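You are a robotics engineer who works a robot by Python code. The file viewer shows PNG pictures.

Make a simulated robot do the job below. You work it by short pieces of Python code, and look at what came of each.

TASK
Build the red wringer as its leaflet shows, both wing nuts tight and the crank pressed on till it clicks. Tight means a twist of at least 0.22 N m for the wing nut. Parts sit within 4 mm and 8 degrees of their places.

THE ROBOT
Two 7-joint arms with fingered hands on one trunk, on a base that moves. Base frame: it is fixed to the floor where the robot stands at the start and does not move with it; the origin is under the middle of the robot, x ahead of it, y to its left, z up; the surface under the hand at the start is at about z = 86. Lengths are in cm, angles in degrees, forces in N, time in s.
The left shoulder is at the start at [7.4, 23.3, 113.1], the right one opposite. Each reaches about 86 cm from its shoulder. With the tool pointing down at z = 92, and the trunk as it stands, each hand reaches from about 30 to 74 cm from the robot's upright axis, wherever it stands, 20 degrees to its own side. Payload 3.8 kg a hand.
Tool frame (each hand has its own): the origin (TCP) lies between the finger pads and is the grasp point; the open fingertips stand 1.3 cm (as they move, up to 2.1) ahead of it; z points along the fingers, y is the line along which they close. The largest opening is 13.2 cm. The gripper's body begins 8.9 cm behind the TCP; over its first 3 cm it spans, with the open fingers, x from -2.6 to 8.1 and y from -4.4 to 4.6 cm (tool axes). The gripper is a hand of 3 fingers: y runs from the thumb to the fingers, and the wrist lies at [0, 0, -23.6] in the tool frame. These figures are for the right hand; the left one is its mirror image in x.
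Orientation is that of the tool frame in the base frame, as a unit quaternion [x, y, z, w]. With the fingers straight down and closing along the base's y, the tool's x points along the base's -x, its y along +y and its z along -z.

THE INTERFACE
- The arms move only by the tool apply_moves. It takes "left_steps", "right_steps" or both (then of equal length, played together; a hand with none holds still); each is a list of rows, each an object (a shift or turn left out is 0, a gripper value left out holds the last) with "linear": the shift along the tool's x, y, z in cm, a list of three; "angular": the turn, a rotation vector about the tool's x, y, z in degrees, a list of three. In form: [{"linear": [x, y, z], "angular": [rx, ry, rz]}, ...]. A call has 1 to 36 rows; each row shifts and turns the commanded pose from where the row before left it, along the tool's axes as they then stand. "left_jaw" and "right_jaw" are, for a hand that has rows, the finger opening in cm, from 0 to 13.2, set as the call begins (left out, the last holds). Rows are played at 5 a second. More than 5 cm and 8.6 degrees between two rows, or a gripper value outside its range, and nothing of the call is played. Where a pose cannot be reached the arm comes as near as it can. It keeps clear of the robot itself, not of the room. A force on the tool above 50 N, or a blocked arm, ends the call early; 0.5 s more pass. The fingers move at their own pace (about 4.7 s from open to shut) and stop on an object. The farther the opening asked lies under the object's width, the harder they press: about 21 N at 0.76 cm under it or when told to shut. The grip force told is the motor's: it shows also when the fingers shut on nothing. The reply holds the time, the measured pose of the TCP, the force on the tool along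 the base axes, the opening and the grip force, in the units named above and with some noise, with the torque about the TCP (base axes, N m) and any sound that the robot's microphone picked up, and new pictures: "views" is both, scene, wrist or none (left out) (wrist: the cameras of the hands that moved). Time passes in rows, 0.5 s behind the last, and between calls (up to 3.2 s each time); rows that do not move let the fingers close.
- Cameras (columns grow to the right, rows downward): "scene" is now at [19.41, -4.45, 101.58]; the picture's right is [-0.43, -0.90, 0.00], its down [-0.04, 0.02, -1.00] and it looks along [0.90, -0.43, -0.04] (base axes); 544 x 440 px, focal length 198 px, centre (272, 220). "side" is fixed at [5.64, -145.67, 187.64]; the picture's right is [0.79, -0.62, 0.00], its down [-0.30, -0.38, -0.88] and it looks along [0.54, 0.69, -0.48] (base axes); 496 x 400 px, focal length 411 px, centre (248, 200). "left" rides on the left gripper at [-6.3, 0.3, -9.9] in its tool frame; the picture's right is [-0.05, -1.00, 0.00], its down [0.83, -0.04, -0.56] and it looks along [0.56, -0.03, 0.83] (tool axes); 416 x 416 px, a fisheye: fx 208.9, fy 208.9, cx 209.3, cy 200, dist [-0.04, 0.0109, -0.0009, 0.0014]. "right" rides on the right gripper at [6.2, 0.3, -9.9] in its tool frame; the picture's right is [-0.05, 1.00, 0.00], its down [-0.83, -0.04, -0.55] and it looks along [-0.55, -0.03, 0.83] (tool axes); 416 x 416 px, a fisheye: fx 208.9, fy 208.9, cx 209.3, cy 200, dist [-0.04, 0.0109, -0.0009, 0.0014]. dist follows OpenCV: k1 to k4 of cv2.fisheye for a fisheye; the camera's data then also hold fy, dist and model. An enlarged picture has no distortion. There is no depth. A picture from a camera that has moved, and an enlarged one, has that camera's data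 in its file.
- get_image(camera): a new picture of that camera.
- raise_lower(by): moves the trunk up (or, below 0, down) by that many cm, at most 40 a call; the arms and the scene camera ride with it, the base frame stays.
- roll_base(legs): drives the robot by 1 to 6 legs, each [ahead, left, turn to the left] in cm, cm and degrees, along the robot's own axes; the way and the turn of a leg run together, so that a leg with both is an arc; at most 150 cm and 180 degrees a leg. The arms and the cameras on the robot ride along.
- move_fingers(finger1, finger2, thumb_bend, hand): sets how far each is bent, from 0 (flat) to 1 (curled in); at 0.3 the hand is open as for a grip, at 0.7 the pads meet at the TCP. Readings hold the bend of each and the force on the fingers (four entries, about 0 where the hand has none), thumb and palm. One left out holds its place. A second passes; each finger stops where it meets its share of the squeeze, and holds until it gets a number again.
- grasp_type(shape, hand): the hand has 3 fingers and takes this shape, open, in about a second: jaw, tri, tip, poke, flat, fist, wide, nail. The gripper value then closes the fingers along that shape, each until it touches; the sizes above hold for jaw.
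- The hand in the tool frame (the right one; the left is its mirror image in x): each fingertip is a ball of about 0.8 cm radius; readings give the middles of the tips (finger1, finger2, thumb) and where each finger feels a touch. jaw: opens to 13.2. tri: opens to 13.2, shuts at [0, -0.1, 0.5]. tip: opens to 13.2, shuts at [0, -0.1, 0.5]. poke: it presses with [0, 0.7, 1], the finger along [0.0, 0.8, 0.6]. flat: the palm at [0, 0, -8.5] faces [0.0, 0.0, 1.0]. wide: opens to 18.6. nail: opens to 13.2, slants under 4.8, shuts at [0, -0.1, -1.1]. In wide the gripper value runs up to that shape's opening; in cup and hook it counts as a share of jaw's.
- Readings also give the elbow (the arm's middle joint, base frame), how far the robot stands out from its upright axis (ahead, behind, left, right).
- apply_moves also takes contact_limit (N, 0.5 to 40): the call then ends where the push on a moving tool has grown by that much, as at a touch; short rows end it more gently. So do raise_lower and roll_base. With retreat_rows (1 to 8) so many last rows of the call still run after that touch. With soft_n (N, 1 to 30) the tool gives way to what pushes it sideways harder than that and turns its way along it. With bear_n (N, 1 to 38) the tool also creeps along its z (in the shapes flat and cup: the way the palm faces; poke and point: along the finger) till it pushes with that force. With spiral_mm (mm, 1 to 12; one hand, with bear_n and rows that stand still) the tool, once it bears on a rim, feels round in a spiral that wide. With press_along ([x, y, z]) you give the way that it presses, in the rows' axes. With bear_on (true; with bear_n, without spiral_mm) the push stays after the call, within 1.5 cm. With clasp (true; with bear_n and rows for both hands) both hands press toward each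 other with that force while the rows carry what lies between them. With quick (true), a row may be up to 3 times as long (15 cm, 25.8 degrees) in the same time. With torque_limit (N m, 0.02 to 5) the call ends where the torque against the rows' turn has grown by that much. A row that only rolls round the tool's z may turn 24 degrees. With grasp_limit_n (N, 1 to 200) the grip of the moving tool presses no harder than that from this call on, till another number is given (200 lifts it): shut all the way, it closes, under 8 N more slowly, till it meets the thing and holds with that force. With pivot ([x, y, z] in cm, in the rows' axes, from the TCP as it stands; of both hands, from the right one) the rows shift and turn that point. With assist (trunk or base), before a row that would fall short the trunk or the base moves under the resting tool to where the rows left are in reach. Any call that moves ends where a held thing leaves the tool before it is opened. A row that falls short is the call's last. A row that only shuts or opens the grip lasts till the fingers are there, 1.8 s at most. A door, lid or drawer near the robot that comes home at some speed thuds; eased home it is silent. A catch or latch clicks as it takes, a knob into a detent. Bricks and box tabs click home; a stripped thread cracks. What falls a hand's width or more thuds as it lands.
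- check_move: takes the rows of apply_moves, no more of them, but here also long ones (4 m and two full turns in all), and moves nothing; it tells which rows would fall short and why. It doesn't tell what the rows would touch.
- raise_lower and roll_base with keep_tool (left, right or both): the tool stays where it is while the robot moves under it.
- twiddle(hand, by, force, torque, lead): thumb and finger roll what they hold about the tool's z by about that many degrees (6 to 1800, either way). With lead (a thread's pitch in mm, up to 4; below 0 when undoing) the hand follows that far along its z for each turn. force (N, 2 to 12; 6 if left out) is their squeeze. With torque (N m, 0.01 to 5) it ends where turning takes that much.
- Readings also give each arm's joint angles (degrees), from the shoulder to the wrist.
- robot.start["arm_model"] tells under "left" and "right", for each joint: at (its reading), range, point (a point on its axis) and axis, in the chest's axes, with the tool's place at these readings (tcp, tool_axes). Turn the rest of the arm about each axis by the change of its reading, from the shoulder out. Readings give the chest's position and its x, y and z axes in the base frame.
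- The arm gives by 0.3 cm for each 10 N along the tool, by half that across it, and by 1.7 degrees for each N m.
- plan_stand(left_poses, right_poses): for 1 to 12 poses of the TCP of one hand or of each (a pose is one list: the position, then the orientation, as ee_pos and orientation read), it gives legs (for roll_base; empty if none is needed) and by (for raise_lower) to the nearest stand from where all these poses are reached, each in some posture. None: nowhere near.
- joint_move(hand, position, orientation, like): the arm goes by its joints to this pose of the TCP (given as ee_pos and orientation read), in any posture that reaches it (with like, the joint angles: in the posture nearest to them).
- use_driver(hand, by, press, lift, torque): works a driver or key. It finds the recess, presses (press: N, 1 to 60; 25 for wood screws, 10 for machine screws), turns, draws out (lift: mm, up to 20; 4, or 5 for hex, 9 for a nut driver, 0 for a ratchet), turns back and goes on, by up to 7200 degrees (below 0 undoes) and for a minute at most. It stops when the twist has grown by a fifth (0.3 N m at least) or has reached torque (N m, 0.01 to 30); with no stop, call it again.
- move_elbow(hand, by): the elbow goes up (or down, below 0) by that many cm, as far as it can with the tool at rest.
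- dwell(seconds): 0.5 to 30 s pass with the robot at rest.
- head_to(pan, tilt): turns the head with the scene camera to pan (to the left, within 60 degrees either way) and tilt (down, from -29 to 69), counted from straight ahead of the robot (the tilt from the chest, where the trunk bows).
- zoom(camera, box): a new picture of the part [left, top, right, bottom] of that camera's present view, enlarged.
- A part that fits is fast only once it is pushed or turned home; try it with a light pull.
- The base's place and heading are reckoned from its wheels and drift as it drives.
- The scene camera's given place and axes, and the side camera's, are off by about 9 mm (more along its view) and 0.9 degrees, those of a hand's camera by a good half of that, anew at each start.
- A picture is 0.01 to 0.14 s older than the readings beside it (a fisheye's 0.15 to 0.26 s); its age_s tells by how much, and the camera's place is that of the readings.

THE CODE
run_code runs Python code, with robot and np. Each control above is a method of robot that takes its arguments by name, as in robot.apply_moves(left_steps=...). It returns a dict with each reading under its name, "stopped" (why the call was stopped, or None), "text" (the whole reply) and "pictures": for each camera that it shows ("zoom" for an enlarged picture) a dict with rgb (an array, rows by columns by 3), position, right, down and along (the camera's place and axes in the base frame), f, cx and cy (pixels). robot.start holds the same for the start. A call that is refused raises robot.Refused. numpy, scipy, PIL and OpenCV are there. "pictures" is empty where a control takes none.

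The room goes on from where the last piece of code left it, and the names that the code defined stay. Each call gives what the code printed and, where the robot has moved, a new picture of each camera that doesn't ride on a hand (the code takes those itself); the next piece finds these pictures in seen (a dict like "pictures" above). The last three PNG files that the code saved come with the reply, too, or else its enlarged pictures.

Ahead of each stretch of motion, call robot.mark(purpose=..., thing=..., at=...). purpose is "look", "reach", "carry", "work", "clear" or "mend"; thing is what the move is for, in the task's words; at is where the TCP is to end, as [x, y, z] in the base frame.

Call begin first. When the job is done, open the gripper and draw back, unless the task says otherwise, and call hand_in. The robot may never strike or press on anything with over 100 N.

Request:
begin()

```text
The code runs in /workdir/runs/start0.
time: 0.0
left_ee_pos: [37.16, -2.03, 109.96]
left_orientation: [0.0, 1.0, 0.0, 0.0]
left_force: [-0.7, -0.1, 0.0]
left_torque: [-0.03, -0.04, 0.0]
left_grip_width: 13.21
left_grip_force: 0.0
left_shape: jaw
left_bend: [0.3, 0.3, 0.3]
left_finger forces: [0.1, 0.0, 0.1, 0.1, 0.1, 0.0]
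left_fingertips: [[-1.16, 7.39, 0.55], [1.18, 7.41, 0.46], [0.05, -7.48, 0.47]]
left_joint angles: [134.1, 42.0, -67.8, 100.9, -61.9, 99.1, 3.1]
left_elbow: [36.17, 27.47, 127.25]
right_ee_pos: [31.05, -31.09, 113.5]
right_orientation: [0.0, 1.0, 0.0, 0.001]
right_force: [-0.6, 1.1, 0.0]
right_torque: [-0.01, -0.03, -0.01]
right_grip_width: 13.17
right_grip_force: 0.0
right_shape: jaw
right_bend: [0.3, 0.3, 0.3]
right_finger forces: [0.0, 0.1, 0.0, 0.0, 0.0, 0.0]
right_fingertips: [[1.13, 7.41, 0.47], [-1.24, 7.43, 0.55], [0.03, -7.47, 0.41]]
right_joint angles: [35.8, 124.1, 22.2, 117.7, -43.9, 101.3, 135.9]
right_elbow: [9.77, -50.33, 129.2]
trunk travel left (down, up): [-41.1, 7.0]
robot x, y, heading: [0.38, 0.14, -0.0]
stands out: [45.9, 28.0, 32.9, 58.2]
chest position: [2.92, -0.08, 111.42]
chest axes: [[0.9256, 0.0, -0.3784], [0.0, 1.0, 0.0], [0.3784, 0.0, 0.9256]]
head pan, tilt: [-25.4, 2.3]
at 0 s; pictures: scene, side
```

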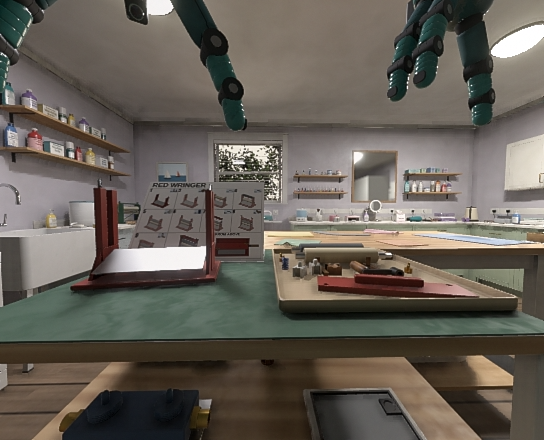

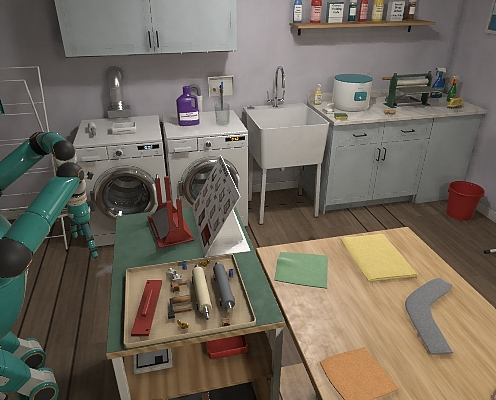

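```python
print(robot.start.keys())
from PIL import Image
def save(p, name, scale=1):
    im = Image.fromarray(np.asarray(p['rgb']).astype(np.uint8))
    if scale!=1: im = im.resize((int(im.width*scale), int(im.height*scale)), Image.LANCZOS)
    im.save(name)
r = robot.zoom(camera='scene', box=[120,170,280,270])
print(r['text']); 
z=r['pictures']['zoom']; print({k:(v if k!='rgb' else v.shape) for k,v in z.items()})
save(z,'a.png')
r = robot.zoom(camera='side', box=[115,245,265,355]); save(r['pictures']['zoom'],'b.png')
r = robot.zoom(camera='side', box=[135,145,265,265]); save(r['pictures']['zoom'],'c.png')
print(robot.start['arm_model'])
```

```text
dict_keys(['stopped', 'text', 'time', 'left_ee_pos', 'left_orientation', 'left_force', 'left_torque', 'left_grip_width', 'left_grip_force', 'left_shape', 'left_bend', 'left_finger forces', 'left_fingertips', 'left_joint angles', 'left_elbow', 'right_ee_pos', 'right_orientation', 'right_force', 'right_torque', 'right_grip_width', 'right_grip_force', 'right_shape', 'right_bend', 'right_finger forces', 'right_fingertips', 'right_joint angles', 'right_elbow', 'trunk travel left (down, up)', 'robot x, y, heading', 'stands out', 'chest position', 'chest axes', 'head pan, tilt', 'pictures', 'arm_model'])
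3.40 times; it has an f, cx and cy of its own
{'position': array([ 19.41,  -4.45, 101.58]), 'right': array([-0.429 , -0.9033,  0.    ]), 'down': array([-0.0356,  0.0169, -0.9992]), 'along': array([ 0.9026, -0.4287, -0.0394]), 'f': 674.9, 'cx': 516.8, 'cy': 220.0, 'age_s': 0.109, 'rgb': (440, 544, 3)}
{'left': {'at': [134.07, 41.96, -67.76, 100.88, -61.9, 99.12, 3.1], 'range': [[-66.0, 170.0], [-23.0, 147.0], [-147.0, 147.0], [2.0, 144.0], [-164.0, 164.0], [-115.0, 115.0], [-172.0, 172.0]], 'point': [[2.0, 17.39, 0.0], [3.47, 23.27, 3.3], [9.78, 25.33, 10.34], [24.54, 27.31, 27.54], [25.42, 18.0, 31.02], [23.23, -1.96, 33.59], [25.31, -1.96, 28.49]], 'axis': [[0.0, -0.9553, -0.2955], [-0.6956, -0.2123, 0.6864], [-0.6524, -0.2136, -0.7272], [0.7578, -0.1643, -0.6315], [0.108, 0.986, -0.127], [0.9246, -0.0527, 0.3772], [-0.3778, -0.0001, 0.9259]], 'slides': [False, False, False, False, False, False, False], 'tcp': [32.16, -1.95, 11.7], 'tool_axes': [[-0.9259, -0.0013, -0.3778], [-0.0013, 1.0, -0.0004], [0.3778, 0.0001, -0.9259]]}, 'right': {'at': [35.8, 124.1, 22.15, 117.69, -43.86, 101.33, 135.87], 'range': [[-66.0, 170.0], [-23.0, 147.0], [-147.0, 147.0], [2.0, 144.0], [-164.0, 164.0], [-115.0, 115.0], [-172.0, 172.0]], 'point': [[2.0, -17.39, 0.0], [3.19, -24.18, 0.37], [1.55, -32.34, 5.28], [-0.69, -50.36, 19.01], [4.91, -45.39, 25.59], [16.19, -31.15, 34.52], [18.28, -31.15, 29.43]], 'axis': [[0.0, -0.9553, 0.2955], [-0.8111, -0.1728, -0.5588], [-0.1702, -0.8443, 0.5082], [-0.8241, 0.4046, 0.3963], [0.5574, 0.7034, 0.441], [-0.6638, 0.6966, -0.2722], [0.3794, 0.0, -0.9252]], 'slides': [False, False, False, False, False, False, False], 'tcp': [25.16, -31.15, 12.65], 'tool_axes': [[-0.9252, 0.0005, -0.3794], [0.0005, 1.0, 0.0002], [0.3794, 0.0, -0.9252]]}}
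at 0 s; pictures: a.png, b.png, c.png
```

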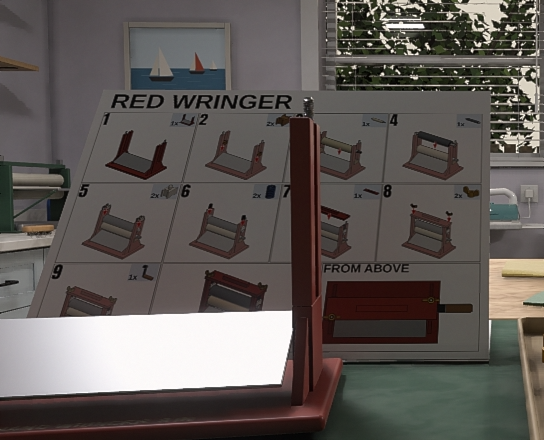

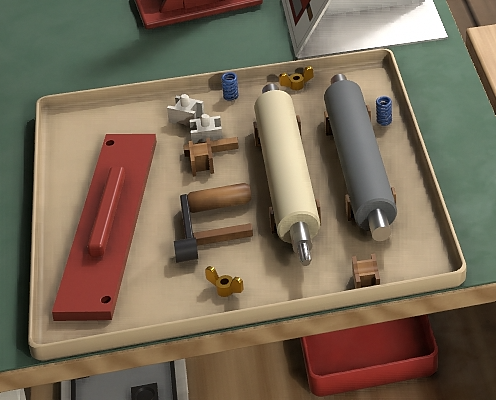

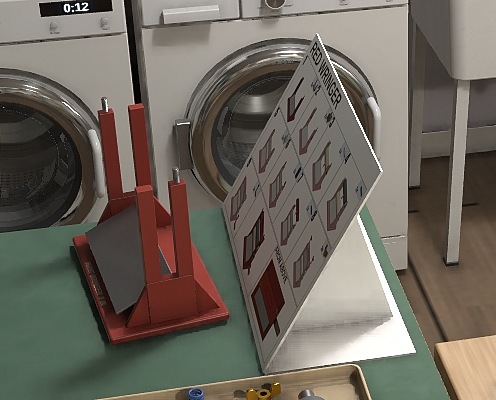

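```python
def zm(cam, box, name, scale=2):
    r = robot.zoom(camera=cam, box=box); z=r['pictures']['zoom']; save(z,name,scale); return z
zm('scene',[140,185,210,235],'a.png');zm('scene',[200,185,270,235],'b.png');zm('scene',[160,220,270,265],'c.png')
```

```text
at 0 s; pictures: a.png, b.png, c.png
```

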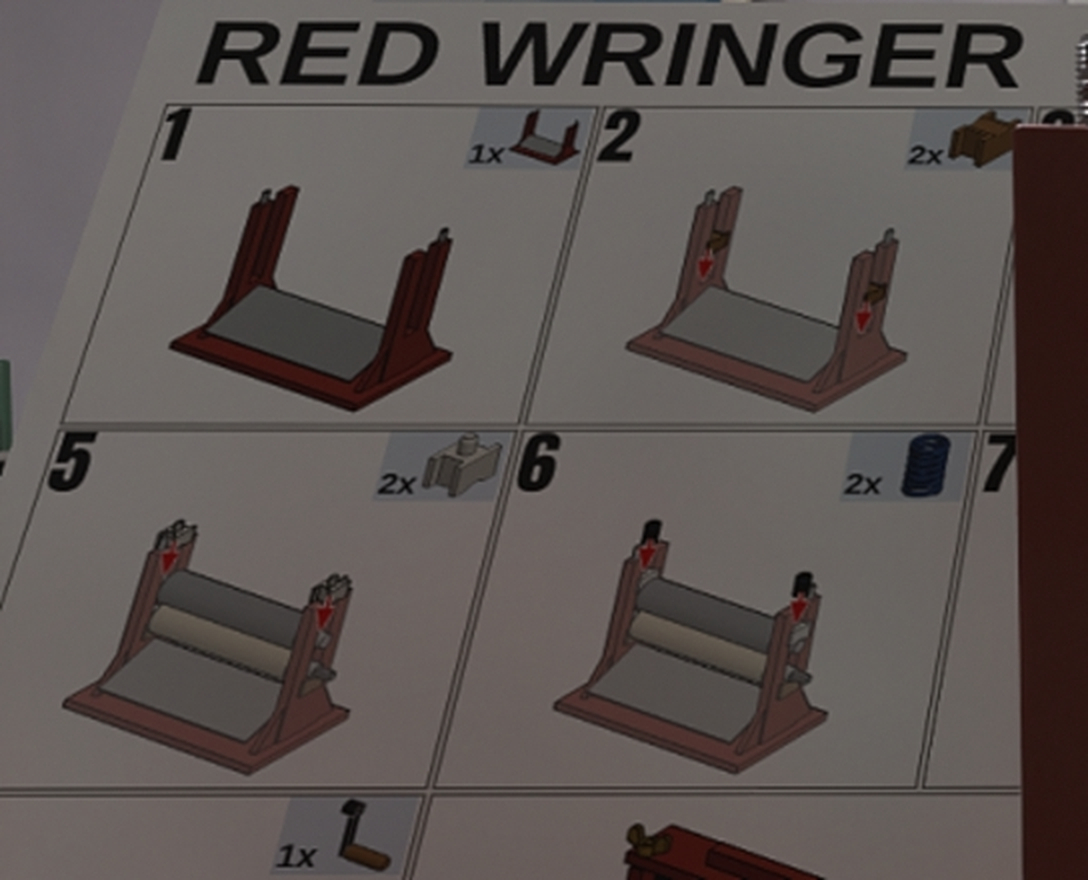

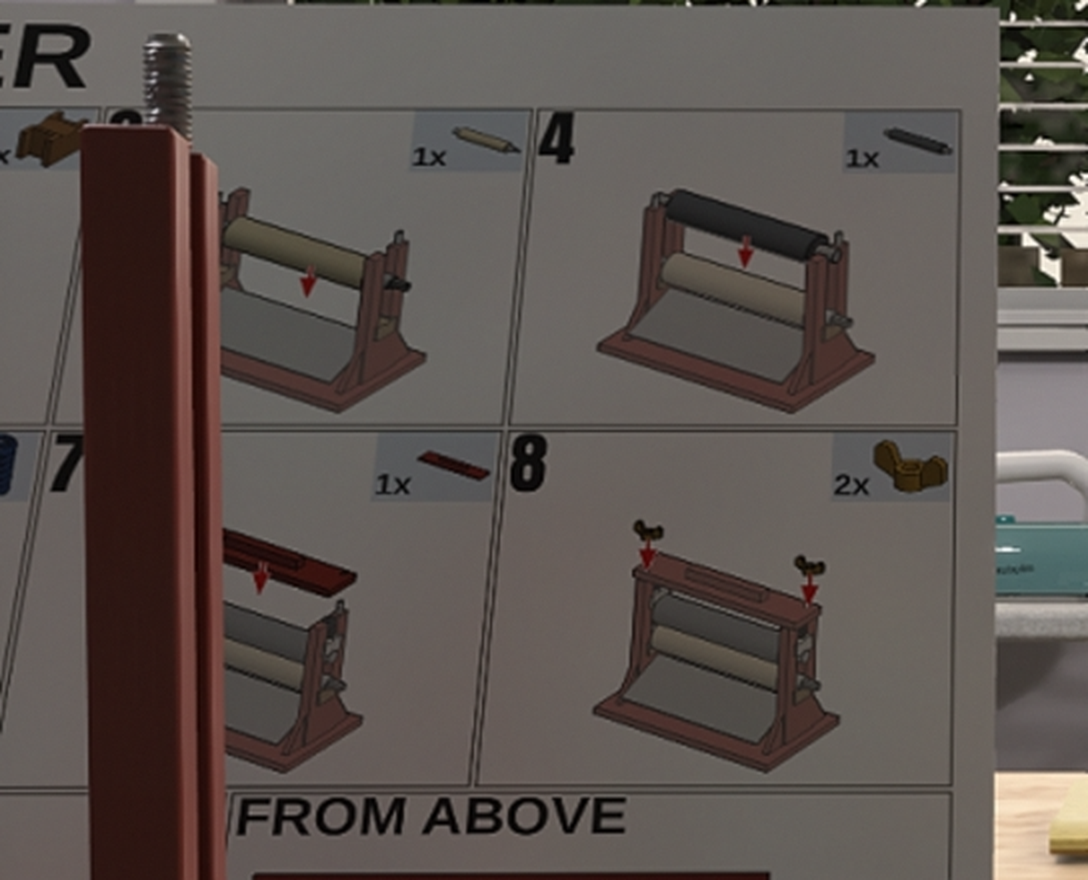

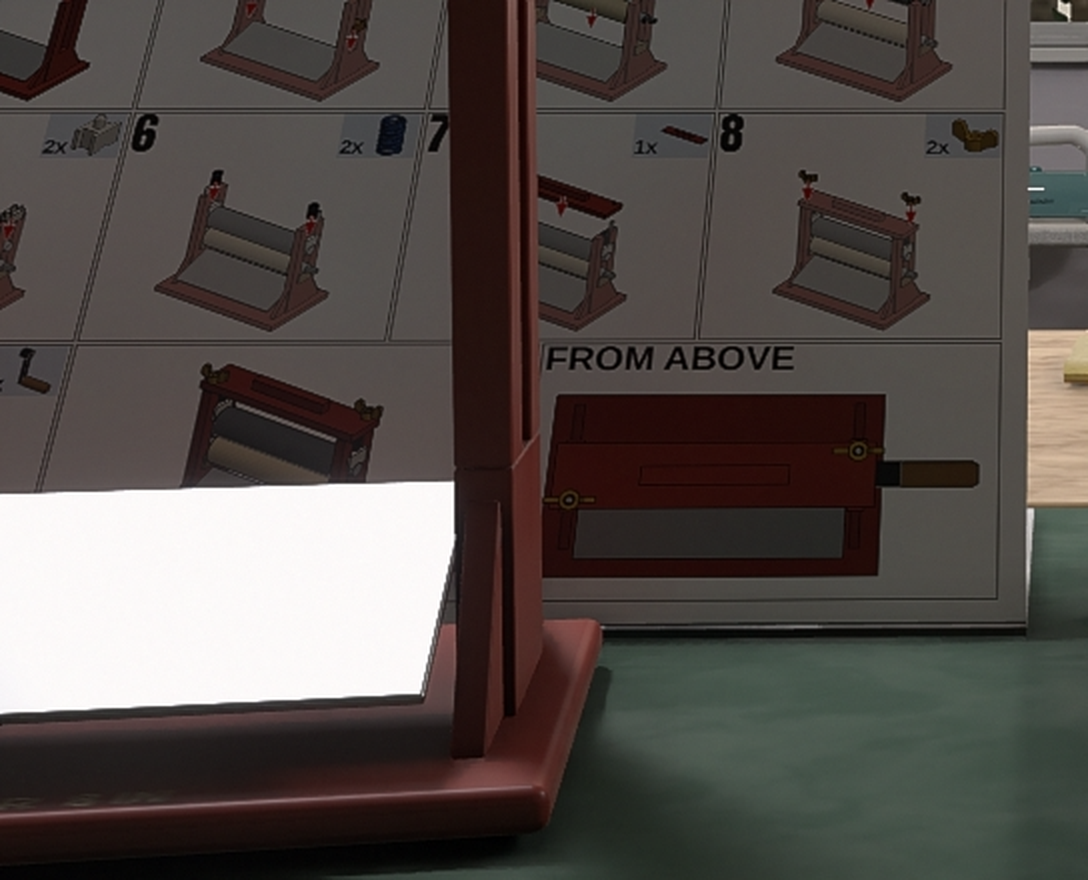

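```python
L0=robot.get_image(camera='left')['pictures']['left']; R0=robot.get_image(camera='right')['pictures']['right']
print({k:(v if k!='rgb' else v.shape) for k,v in L0.items()})
print({k:(v if k!='rgb' else v.shape) for k,v in R0.items()})
save(L0,'a.png',2); save(R0,'b.png',2)
zm('scene',[120,220,200,260],'c.png')
```

```text
{'position': array([ 43.53,  -1.55, 119.82]), 'right': array([ 5.410e-02, -9.986e-01, -7.000e-04]), 'down': array([-0.8302, -0.0453,  0.5556]), 'along': array([-0.5549, -0.0295, -0.8315]), 'f': 208.9, 'cx': 209.3, 'cy': 200.0, 'fy': 208.9, 'dist': array([-0.04  ,  0.0109, -0.0009,  0.0014]), 'model': 'fisheye', 'age_s': 0.198, 'rgb': (416, 416, 3)}
{'position': array([ 24.73, -30.78, 123.25]), 'right': array([ 5.150e-02,  9.986e-01, -1.000e-04]), 'down': array([ 0.8299, -0.0428,  0.5563]), 'along': array([ 0.5555, -0.0288, -0.831 ]), 'f': 208.9, 'cx': 209.3, 'cy': 200.0, 'fy': 208.9, 'dist': array([-0.04  ,  0.0109, -0.0009,  0.0014]), 'model': 'fisheye', 'age_s': 0.163, 'rgb': (416, 416, 3)}
at 0 s; pictures: a.png, b.png, c.png
```

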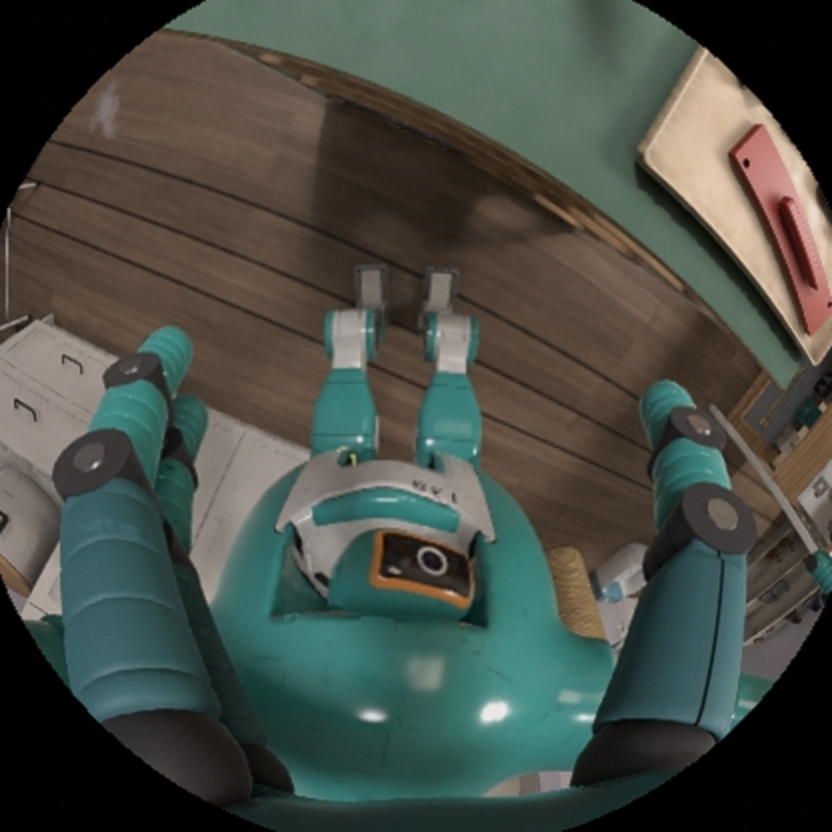

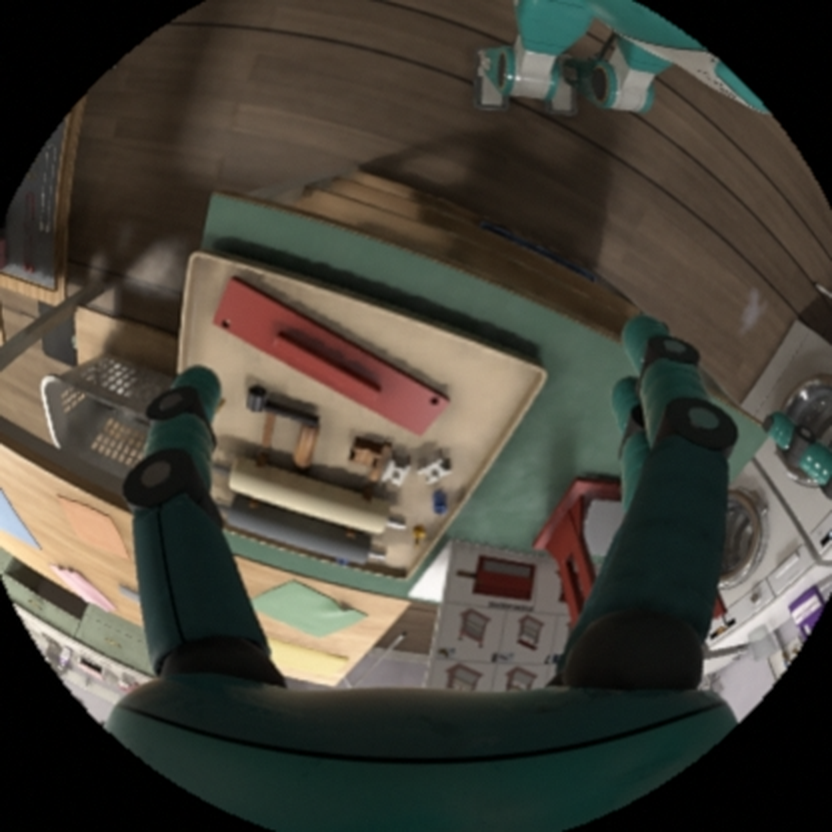

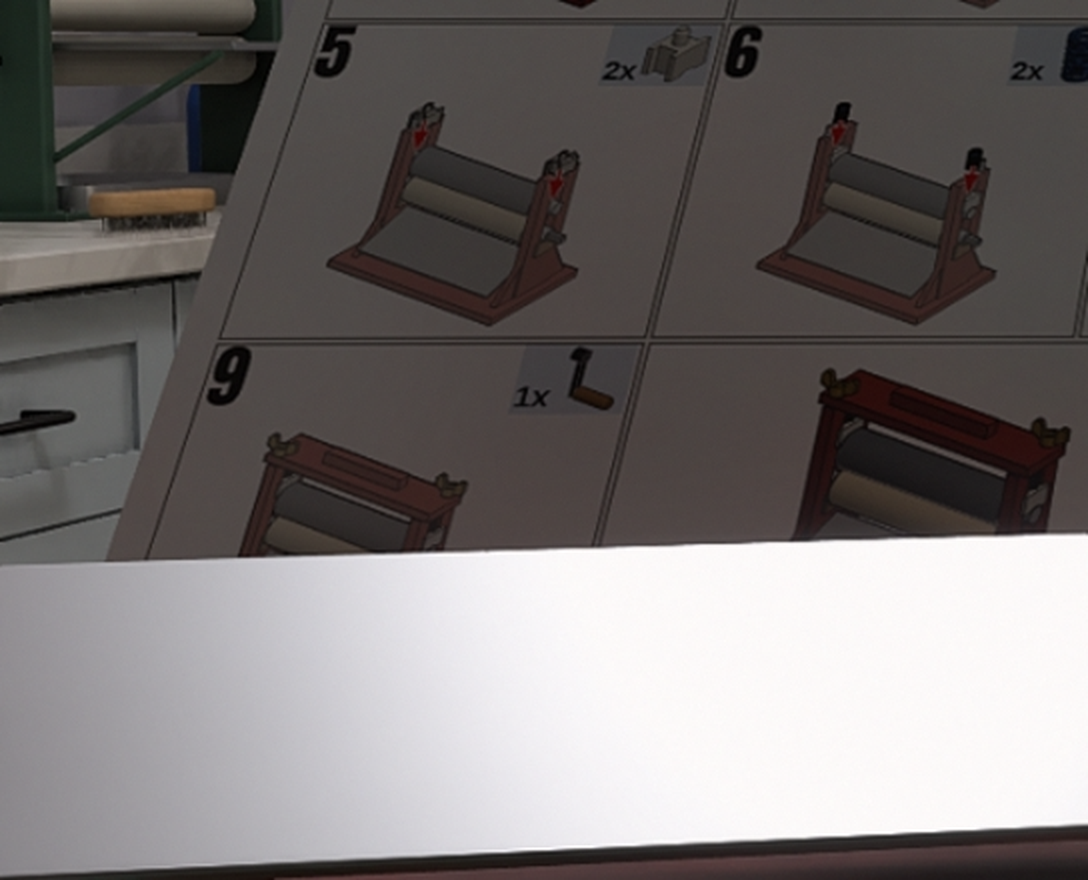

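```python
Z={}
Z['r_tray']=zm('right',[95,130,275,310],'a.png',2.5)
Z['s_tray1']=zm('side',[157,257,227,313],'b.png',2.2)
Z['s_tray2']=zm('side',[160,290,245,340],'c.png',2.2)
print({k:(v if k!='rgb' else v.shape) for k,v in Z['r_tray'].items()})
```

```text
{'position': array([ 24.73, -30.78, 123.25]), 'right': array([ 5.150e-02,  9.986e-01, -1.000e-04]), 'down': array([ 0.8299, -0.0428,  0.5563]), 'along': array([ 0.5555, -0.0288, -0.831 ]), 'f': 386.1, 'cx': 273.1, 'cy': 153.6, 'age_s': 0.163, 'rgb': (416, 416, 3)}
at 0 s; pictures: a.png, b.png, c.png
```

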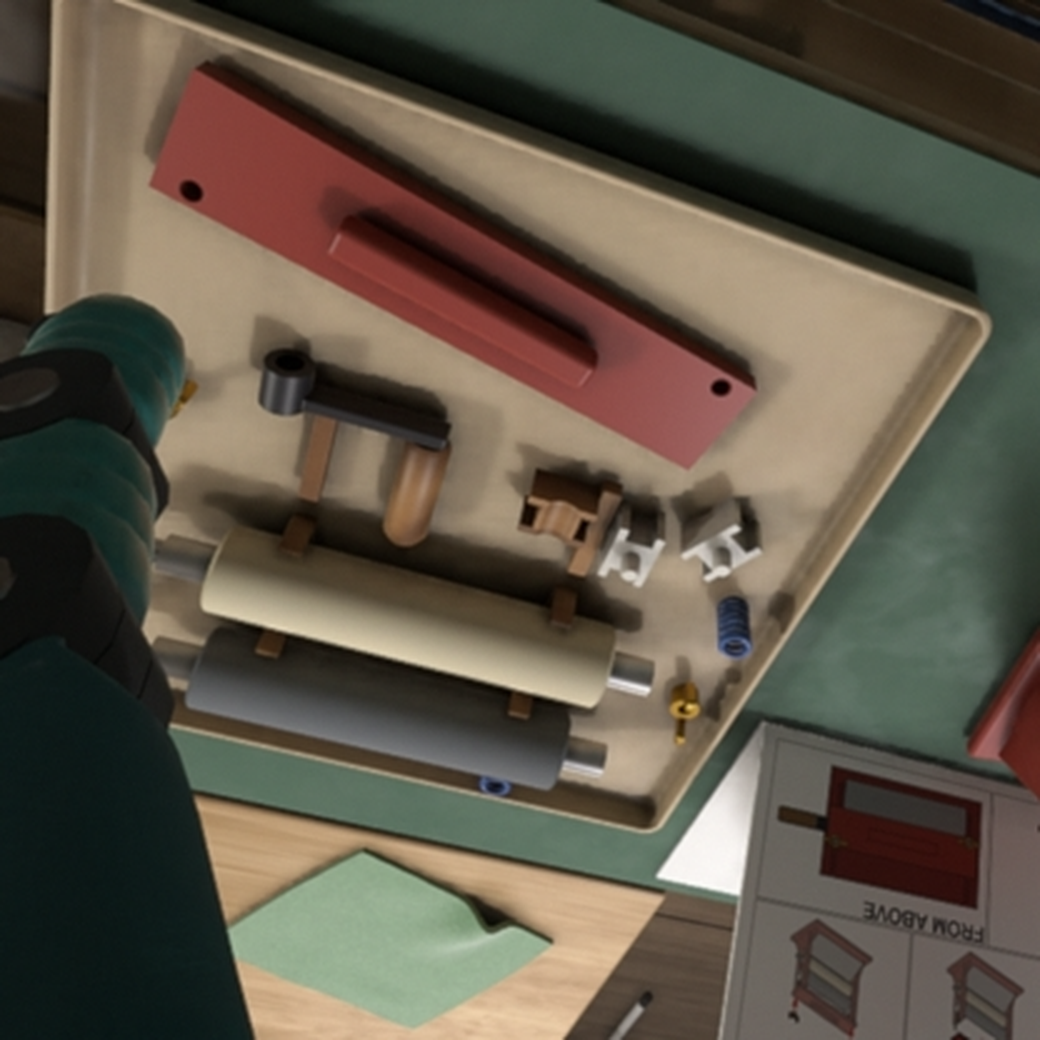

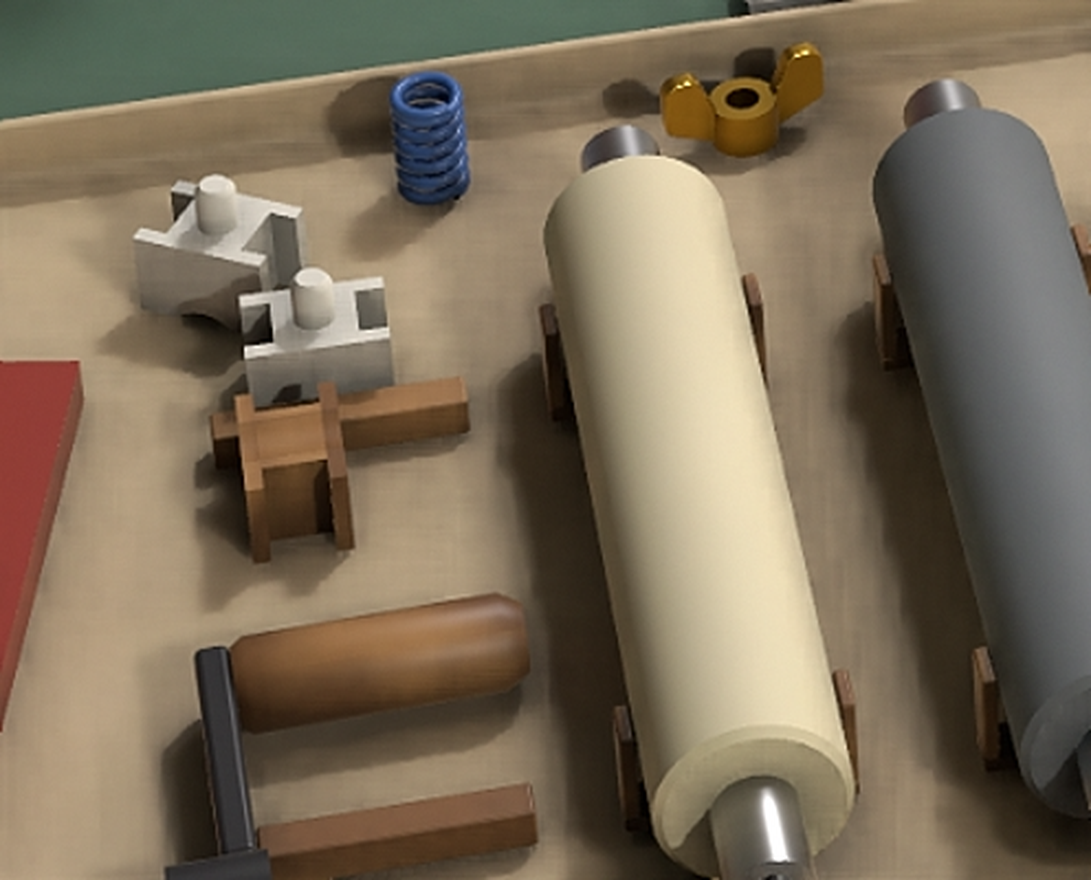

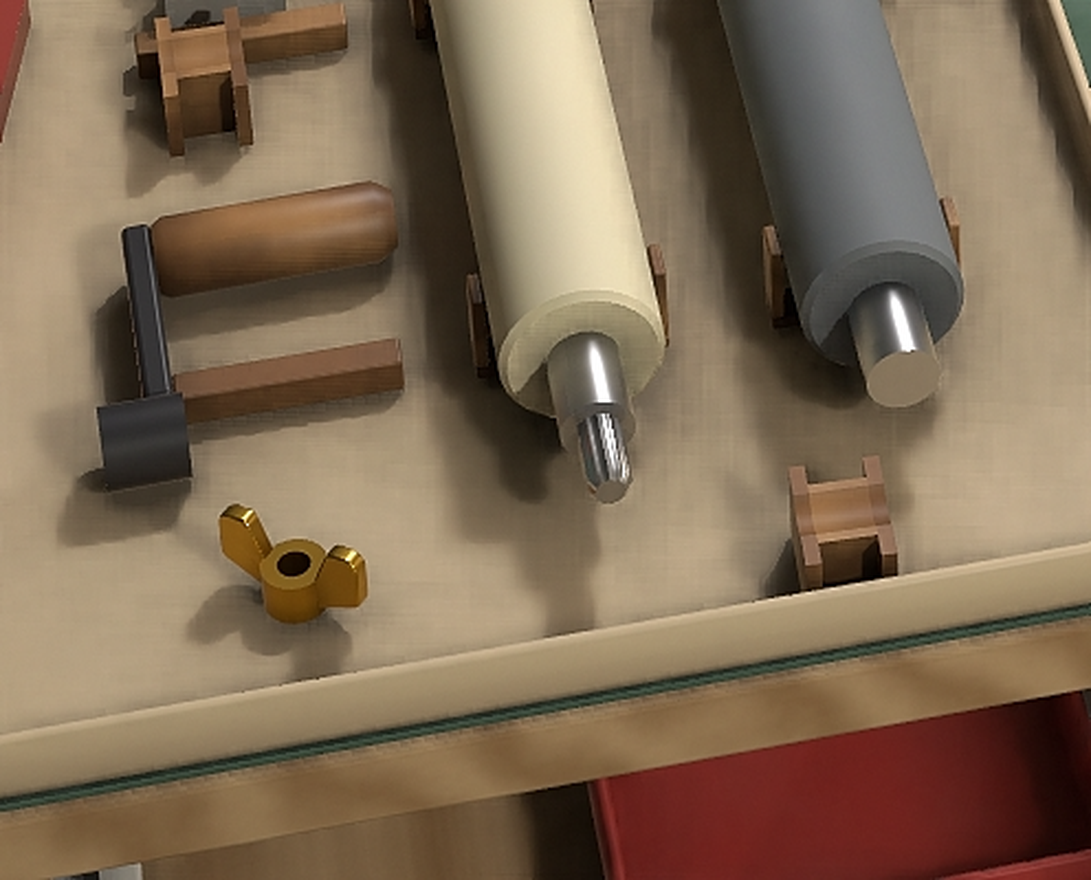

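```python
Z['s_frame']=zm('side',[140,165,215,255],'a.png',2.4)
Z['c_frame']=zm('scene',[65,170,225,300],'b.png',2)
Z['c_tray']=zm('scene',[270,225,430,310],'c.png',2)
for k in ['s_frame','c_frame','c_tray']: print({k:(v if k!='rgb' else v.shape) for k,v in Z[k].items()})
```

```text
{'position': array([   5.64, -145.67,  187.64]), 'right': array([ 0.7868, -0.6172,  0.    ]), 'down': array([-0.2985, -0.3805, -0.8753]), 'along': array([ 0.5402,  0.6887, -0.4837]), 'f': 1827.5, 'cx': 561.3, 'cy': 155.6, 'age_s': 0.108, 'rgb': (400, 496, 3)}
{'position': array([ 19.41,  -4.45, 101.58]), 'right': array([-0.429 , -0.9033,  0.    ]), 'down': array([-0.0356,  0.0169, -0.9992]), 'along': array([ 0.9026, -0.4287, -0.0394]), 'f': 671.9, 'cx': 701.8, 'cy': 169.2, 'age_s': 0.109, 'rgb': (440, 544, 3)}
{'position': array([ 19.41,  -4.45, 101.58]), 'right': array([-0.429 , -0.9033,  0.    ]), 'down': array([-0.0356,  0.0169, -0.9992]), 'along': array([ 0.9026, -0.4287, -0.0394]), 'f': 674.9, 'cx': 6.8, 'cy': 58.5, 'age_s': 0.109, 'rgb': (440, 544, 3)}
at 0 s; pictures: a.png, b.png, c.png
```

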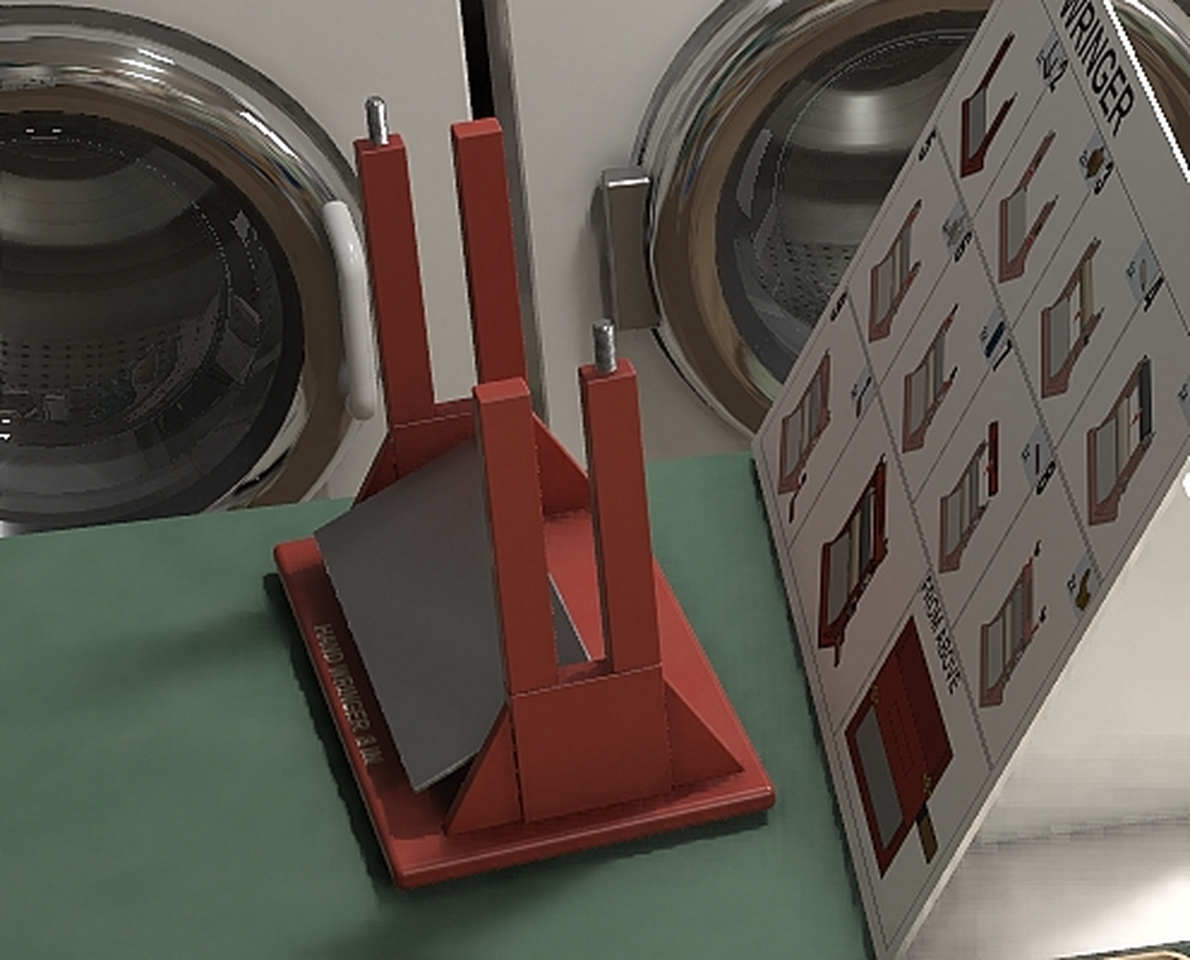

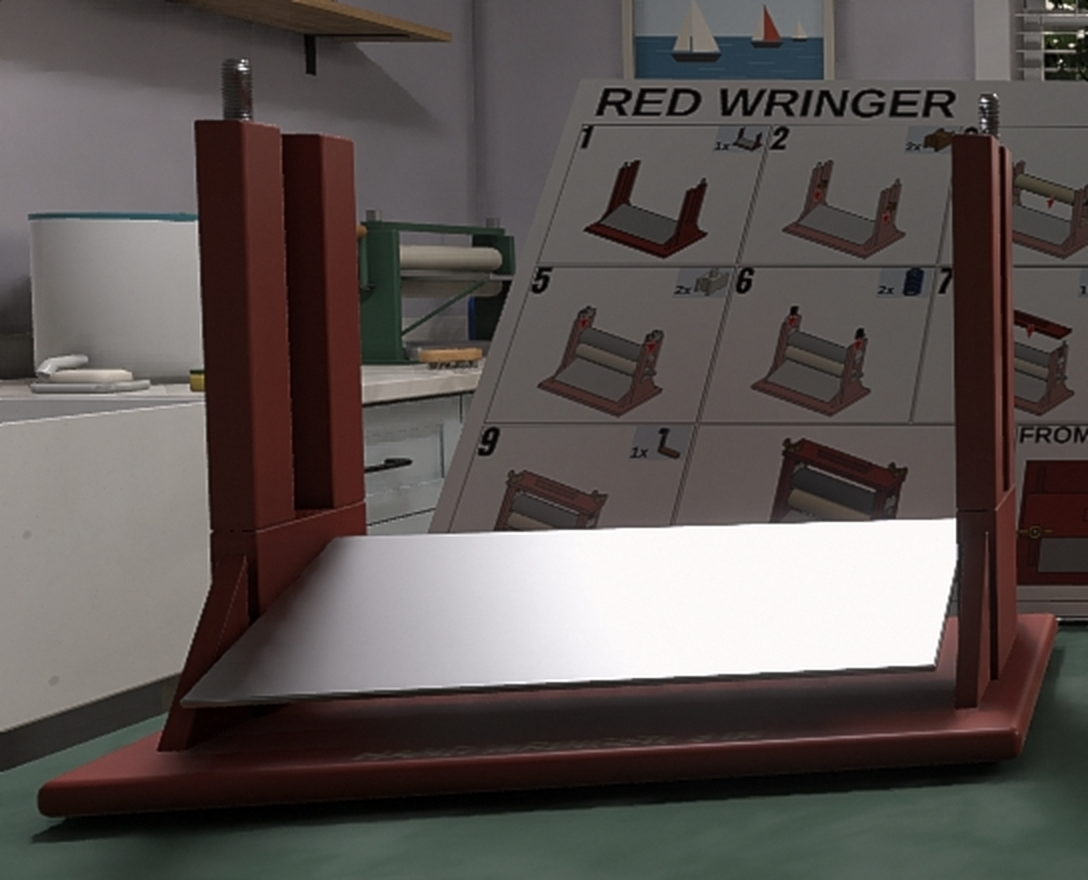

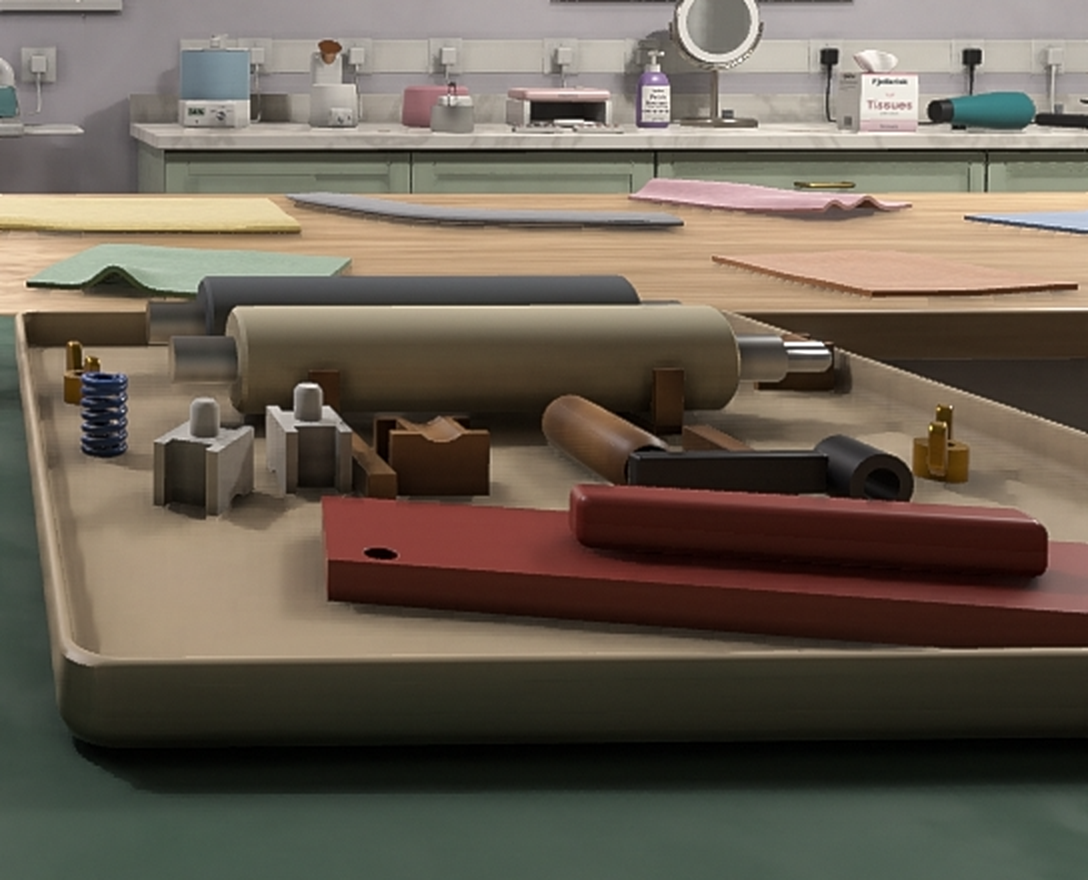

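```python
import cv2
from scipy.spatial.transform import Rotation as Rot
from scipy.optimize import least_squares
np.set_printoptions(precision=2, suppress=True, linewidth=150)
def camR(p): 
    M=np.stack([p['right'],p['down'],p['along']],1).astype(float)
    U,_,Vt=np.linalg.svd(M); return U@Vt
def ray(p,u,v,s=1):
    u/=s; v/=s
    if p.get('model')=='fisheye':
        K=np.array([[p['f'],0,p['cx']],[0,p['fy'],p['cy']],[0,0,1.]])
        xy=cv2.fisheye.undistortPoints(np.array([[[u,v]]],float),K,np.array(p['dist']))[0,0]
        d=np.array([xy[0],xy[1],1])
    else: d=np.array([(u-p['cx'])/p['f'],(v-p['cy'])/p['f'],1])
    d=camR(p)@d
    return np.array(p['position'],float), d/np.linalg.norm(d)
def proj(p,X,s=1):
    X=np.atleast_2d(X); c=(X-np.array(p['position']))@camR(p)
    if p.get('model')=='fisheye':
        r=np.hypot(c[:,0],c[:,1]); th=np.arctan2(r,c[:,2]); k=p['dist']
        td=th*(1+k[0]*th**2+k[1]*th**4+k[2]*th**6+k[3]*th**8)
        uv=np.stack([p['cx']+p['f']*td*c[:,0]/r,p['cy']+p['f']*td*c[:,1]/r],1)
    else: uv=np.stack([p['cx']+p['f']*c[:,0]/c[:,2],p['cy']+p['f']*c[:,1]/c[:,2]],1)
    return (uv*s).squeeze()
def tri(*rays):
    A=np.zeros((3,3));b=np.zeros(3)
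    for o,d in rays:
        M=np.eye(3)-np.outer(d,d);A+=M;b+=M@o
    X=np.linalg.solve(A,b)
    return X,[round(float(np.linalg.norm(np.cross(X-o,d))),2) for o,d in rays]
def onz(r,z):
    o,d=r; return o+d*(z-o[2])/d[2]
sf=lambda u,v: ray(Z['s_frame'],u,v,2.4); cf=lambda u,v: ray(Z['c_frame'],u,v,2)
st=lambda u,v: ray(Z['s_tray1'],u,v,2.2); ct=lambda u,v: ray(Z['c_tray'],u,v,2); rt=lambda u,v: ray(Z['r_tray'],u,v,2.5); st2=lambda u,v: ray(Z['s_tray2'],u,v,2.2)
print('studL',tri(sf(375,100),cf(236,61)))
print('studR',tri(sf(603,322),cf(989,95)))
print('baseFR',tri(sf(399,873),cf(1020,730)))
print('baseFL',tri(sf(276,547),cf(40,787)))
print('baseBR',tri(sf(775,790),cf(1056,615)))
print('w1',tri(st(216,184),ct(204,401),rt(722,572)))
print('w2',tri(st(313,277),ct(307,385),rt(632,576)))
print('sp1',tri(st(427,92),ct(105,376),rt(735,648)))
print('hole',tri(ct(381,553),rt(721,387)))
print('nut1',tri(st(743,97),ct(83,373),rt(685,708)))
print('nut2',tri(st2(294,563),ct(941,442)))
```

```text
studL (array([ 76.45,  11.06, 108.76]), [0.29, 0.29])
studR (array([ 74.02, -12.56, 108.86]), [0.17, 0.17])
baseFR (array([ 63.48, -11.65,  87.23]), [0.01, 0.01])
baseFL (array([71.04, 14.7 , 86.95]), [0.12, 0.12])
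baseBR (array([ 78.21, -15.68,  87.2 ]), [0.06, 0.06])
w1 (array([ 58.7 , -30.55,  89.67]), [0.25, 0.16, 0.39])
w2 (array([ 58.78, -35.02,  89.69]), [0.26, 0.21, 0.43])
sp1 (array([ 64.81, -30.04,  89.23]), [0.27, 0.24, 0.48])
hole (array([ 49.  , -30.22,  87.6 ]), [0.18, 0.18])
nut1 (array([ 72.06, -33.02,  87.44]), [0.28, 0.35, 0.59])
nut2 (array([ 49.03, -56.13,  87.73]), [0.01, 0.01])
at 0 s; pictures: none, as the robot has not moved
```

```python
S0=robot.start['pictures']['side']; C0=robot.start['pictures']['scene']
print('table', onz(ray(R0,212,193,2),86), onz(ray(R0,620,340,2),86), onz(ray(R0,765,425,2),86))
print('table side',[onz(ray(S0,*p),86) for p in [(107,353),(117,217),(284,321),(243,208)]])
print('tray',[onz(ray(S0,*p),88) for p in [(124,344),(126,269),(233,255),(256,322)]])
print('feet',onz(ray(L0,370,268,2),2),onz(ray(L0,440,268,2),2))
print('leaflet',tri(ray(S0,221,155),ray(C0,150.5,181.5)),tri(ray(S0,240.5,196),ray(C0,264,182)),tri(ray(S0,205,257),ray(C0,264,261)))
print('brown1',tri(st(290,440),ct(437,428),rt(560,520)))
print('brown2',tri(st2(843,512),ct(800,340)))
print('cream L',tri(st(620,155),ct(172,358),rt(650,682)))
print('cream tip',tri(st2(610,488),ct(831,356)))
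print('grey L',tri(st(942,108),ct(148,322),rt(603,762)))
print('grey R',onz(st2(904,378),89.3))
print('crank hub',tri(st2(103,448),ct(884,478),rt(289,362)))
print('crank hnd',tri(st2(397,222),rt(405,540)))
print('spring2',tri(ray(S0,231.2,275),rt(495,785)))
print('holeR',onz(rt(191,191),87.6))
zm('side',[0,120,130,400],'a.png',2)
zm('right',[210,255,310,355],'b.png',2)
zm('side',[180,175,215,225],'c.png',2)
```

```text
table [ 25.26 -50.25  86.  ] [ 43.01 -10.09  86.  ] [57.09 21.57 86.  ]
table side [array([ 25.65, -50.38,  86.  ]), array([59.84, 24.35, 86.  ]), array([ 77.12, -74.  ,  86.  ]), array([112.18,  -5.84,  86.  ])]
tray [array([ 30.66, -52.16,  88.  ]), array([ 46.2 , -17.99,  88.  ]), array([ 83.86, -36.15,  88.  ]), array([ 68.23, -70.1 ,  88.  ])]
feet [10.16 10.85  2.  ] [11.1  -9.43  2.  ]
leaflet (array([106.8 ,   4.31, 112.69]), [0.47, 0.47]) (array([ 89.19, -34.38, 112.8 ]), [0.26, 0.26]) (array([ 75.41, -28.36,  86.42]), [0.08, 0.08])
brown1 (array([ 56.04, -38.46,  88.43]), [0.32, 0.19, 0.4])
brown2 (array([ 60.2 , -64.3 ,  88.81]), [0.15, 0.15])
cream L (array([ 67.5 , -34.75,  88.96]), [0.21, 0.23, 0.4])
cream tip (array([ 55.93, -60.21,  89.2 ]), [0.04, 0.04])
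grey L (array([ 74.81, -38.02,  88.86]), [0.24, 0.33, 0.53])
grey R [ 64.05 -61.72  89.3 ]
crank hub (array([ 46.94, -49.42,  87.63]), [0.27, 0.24, 0.41])
crank hnd (array([ 57.75, -46.52,  87.15]), [0.11, 0.11])
spring2 (array([ 76.63, -45.05,  87.73]), [0.48, 0.48])
holeR [ 38.48 -50.8   87.6 ]
at 0 s; pictures: a.png, b.png, c.png
```

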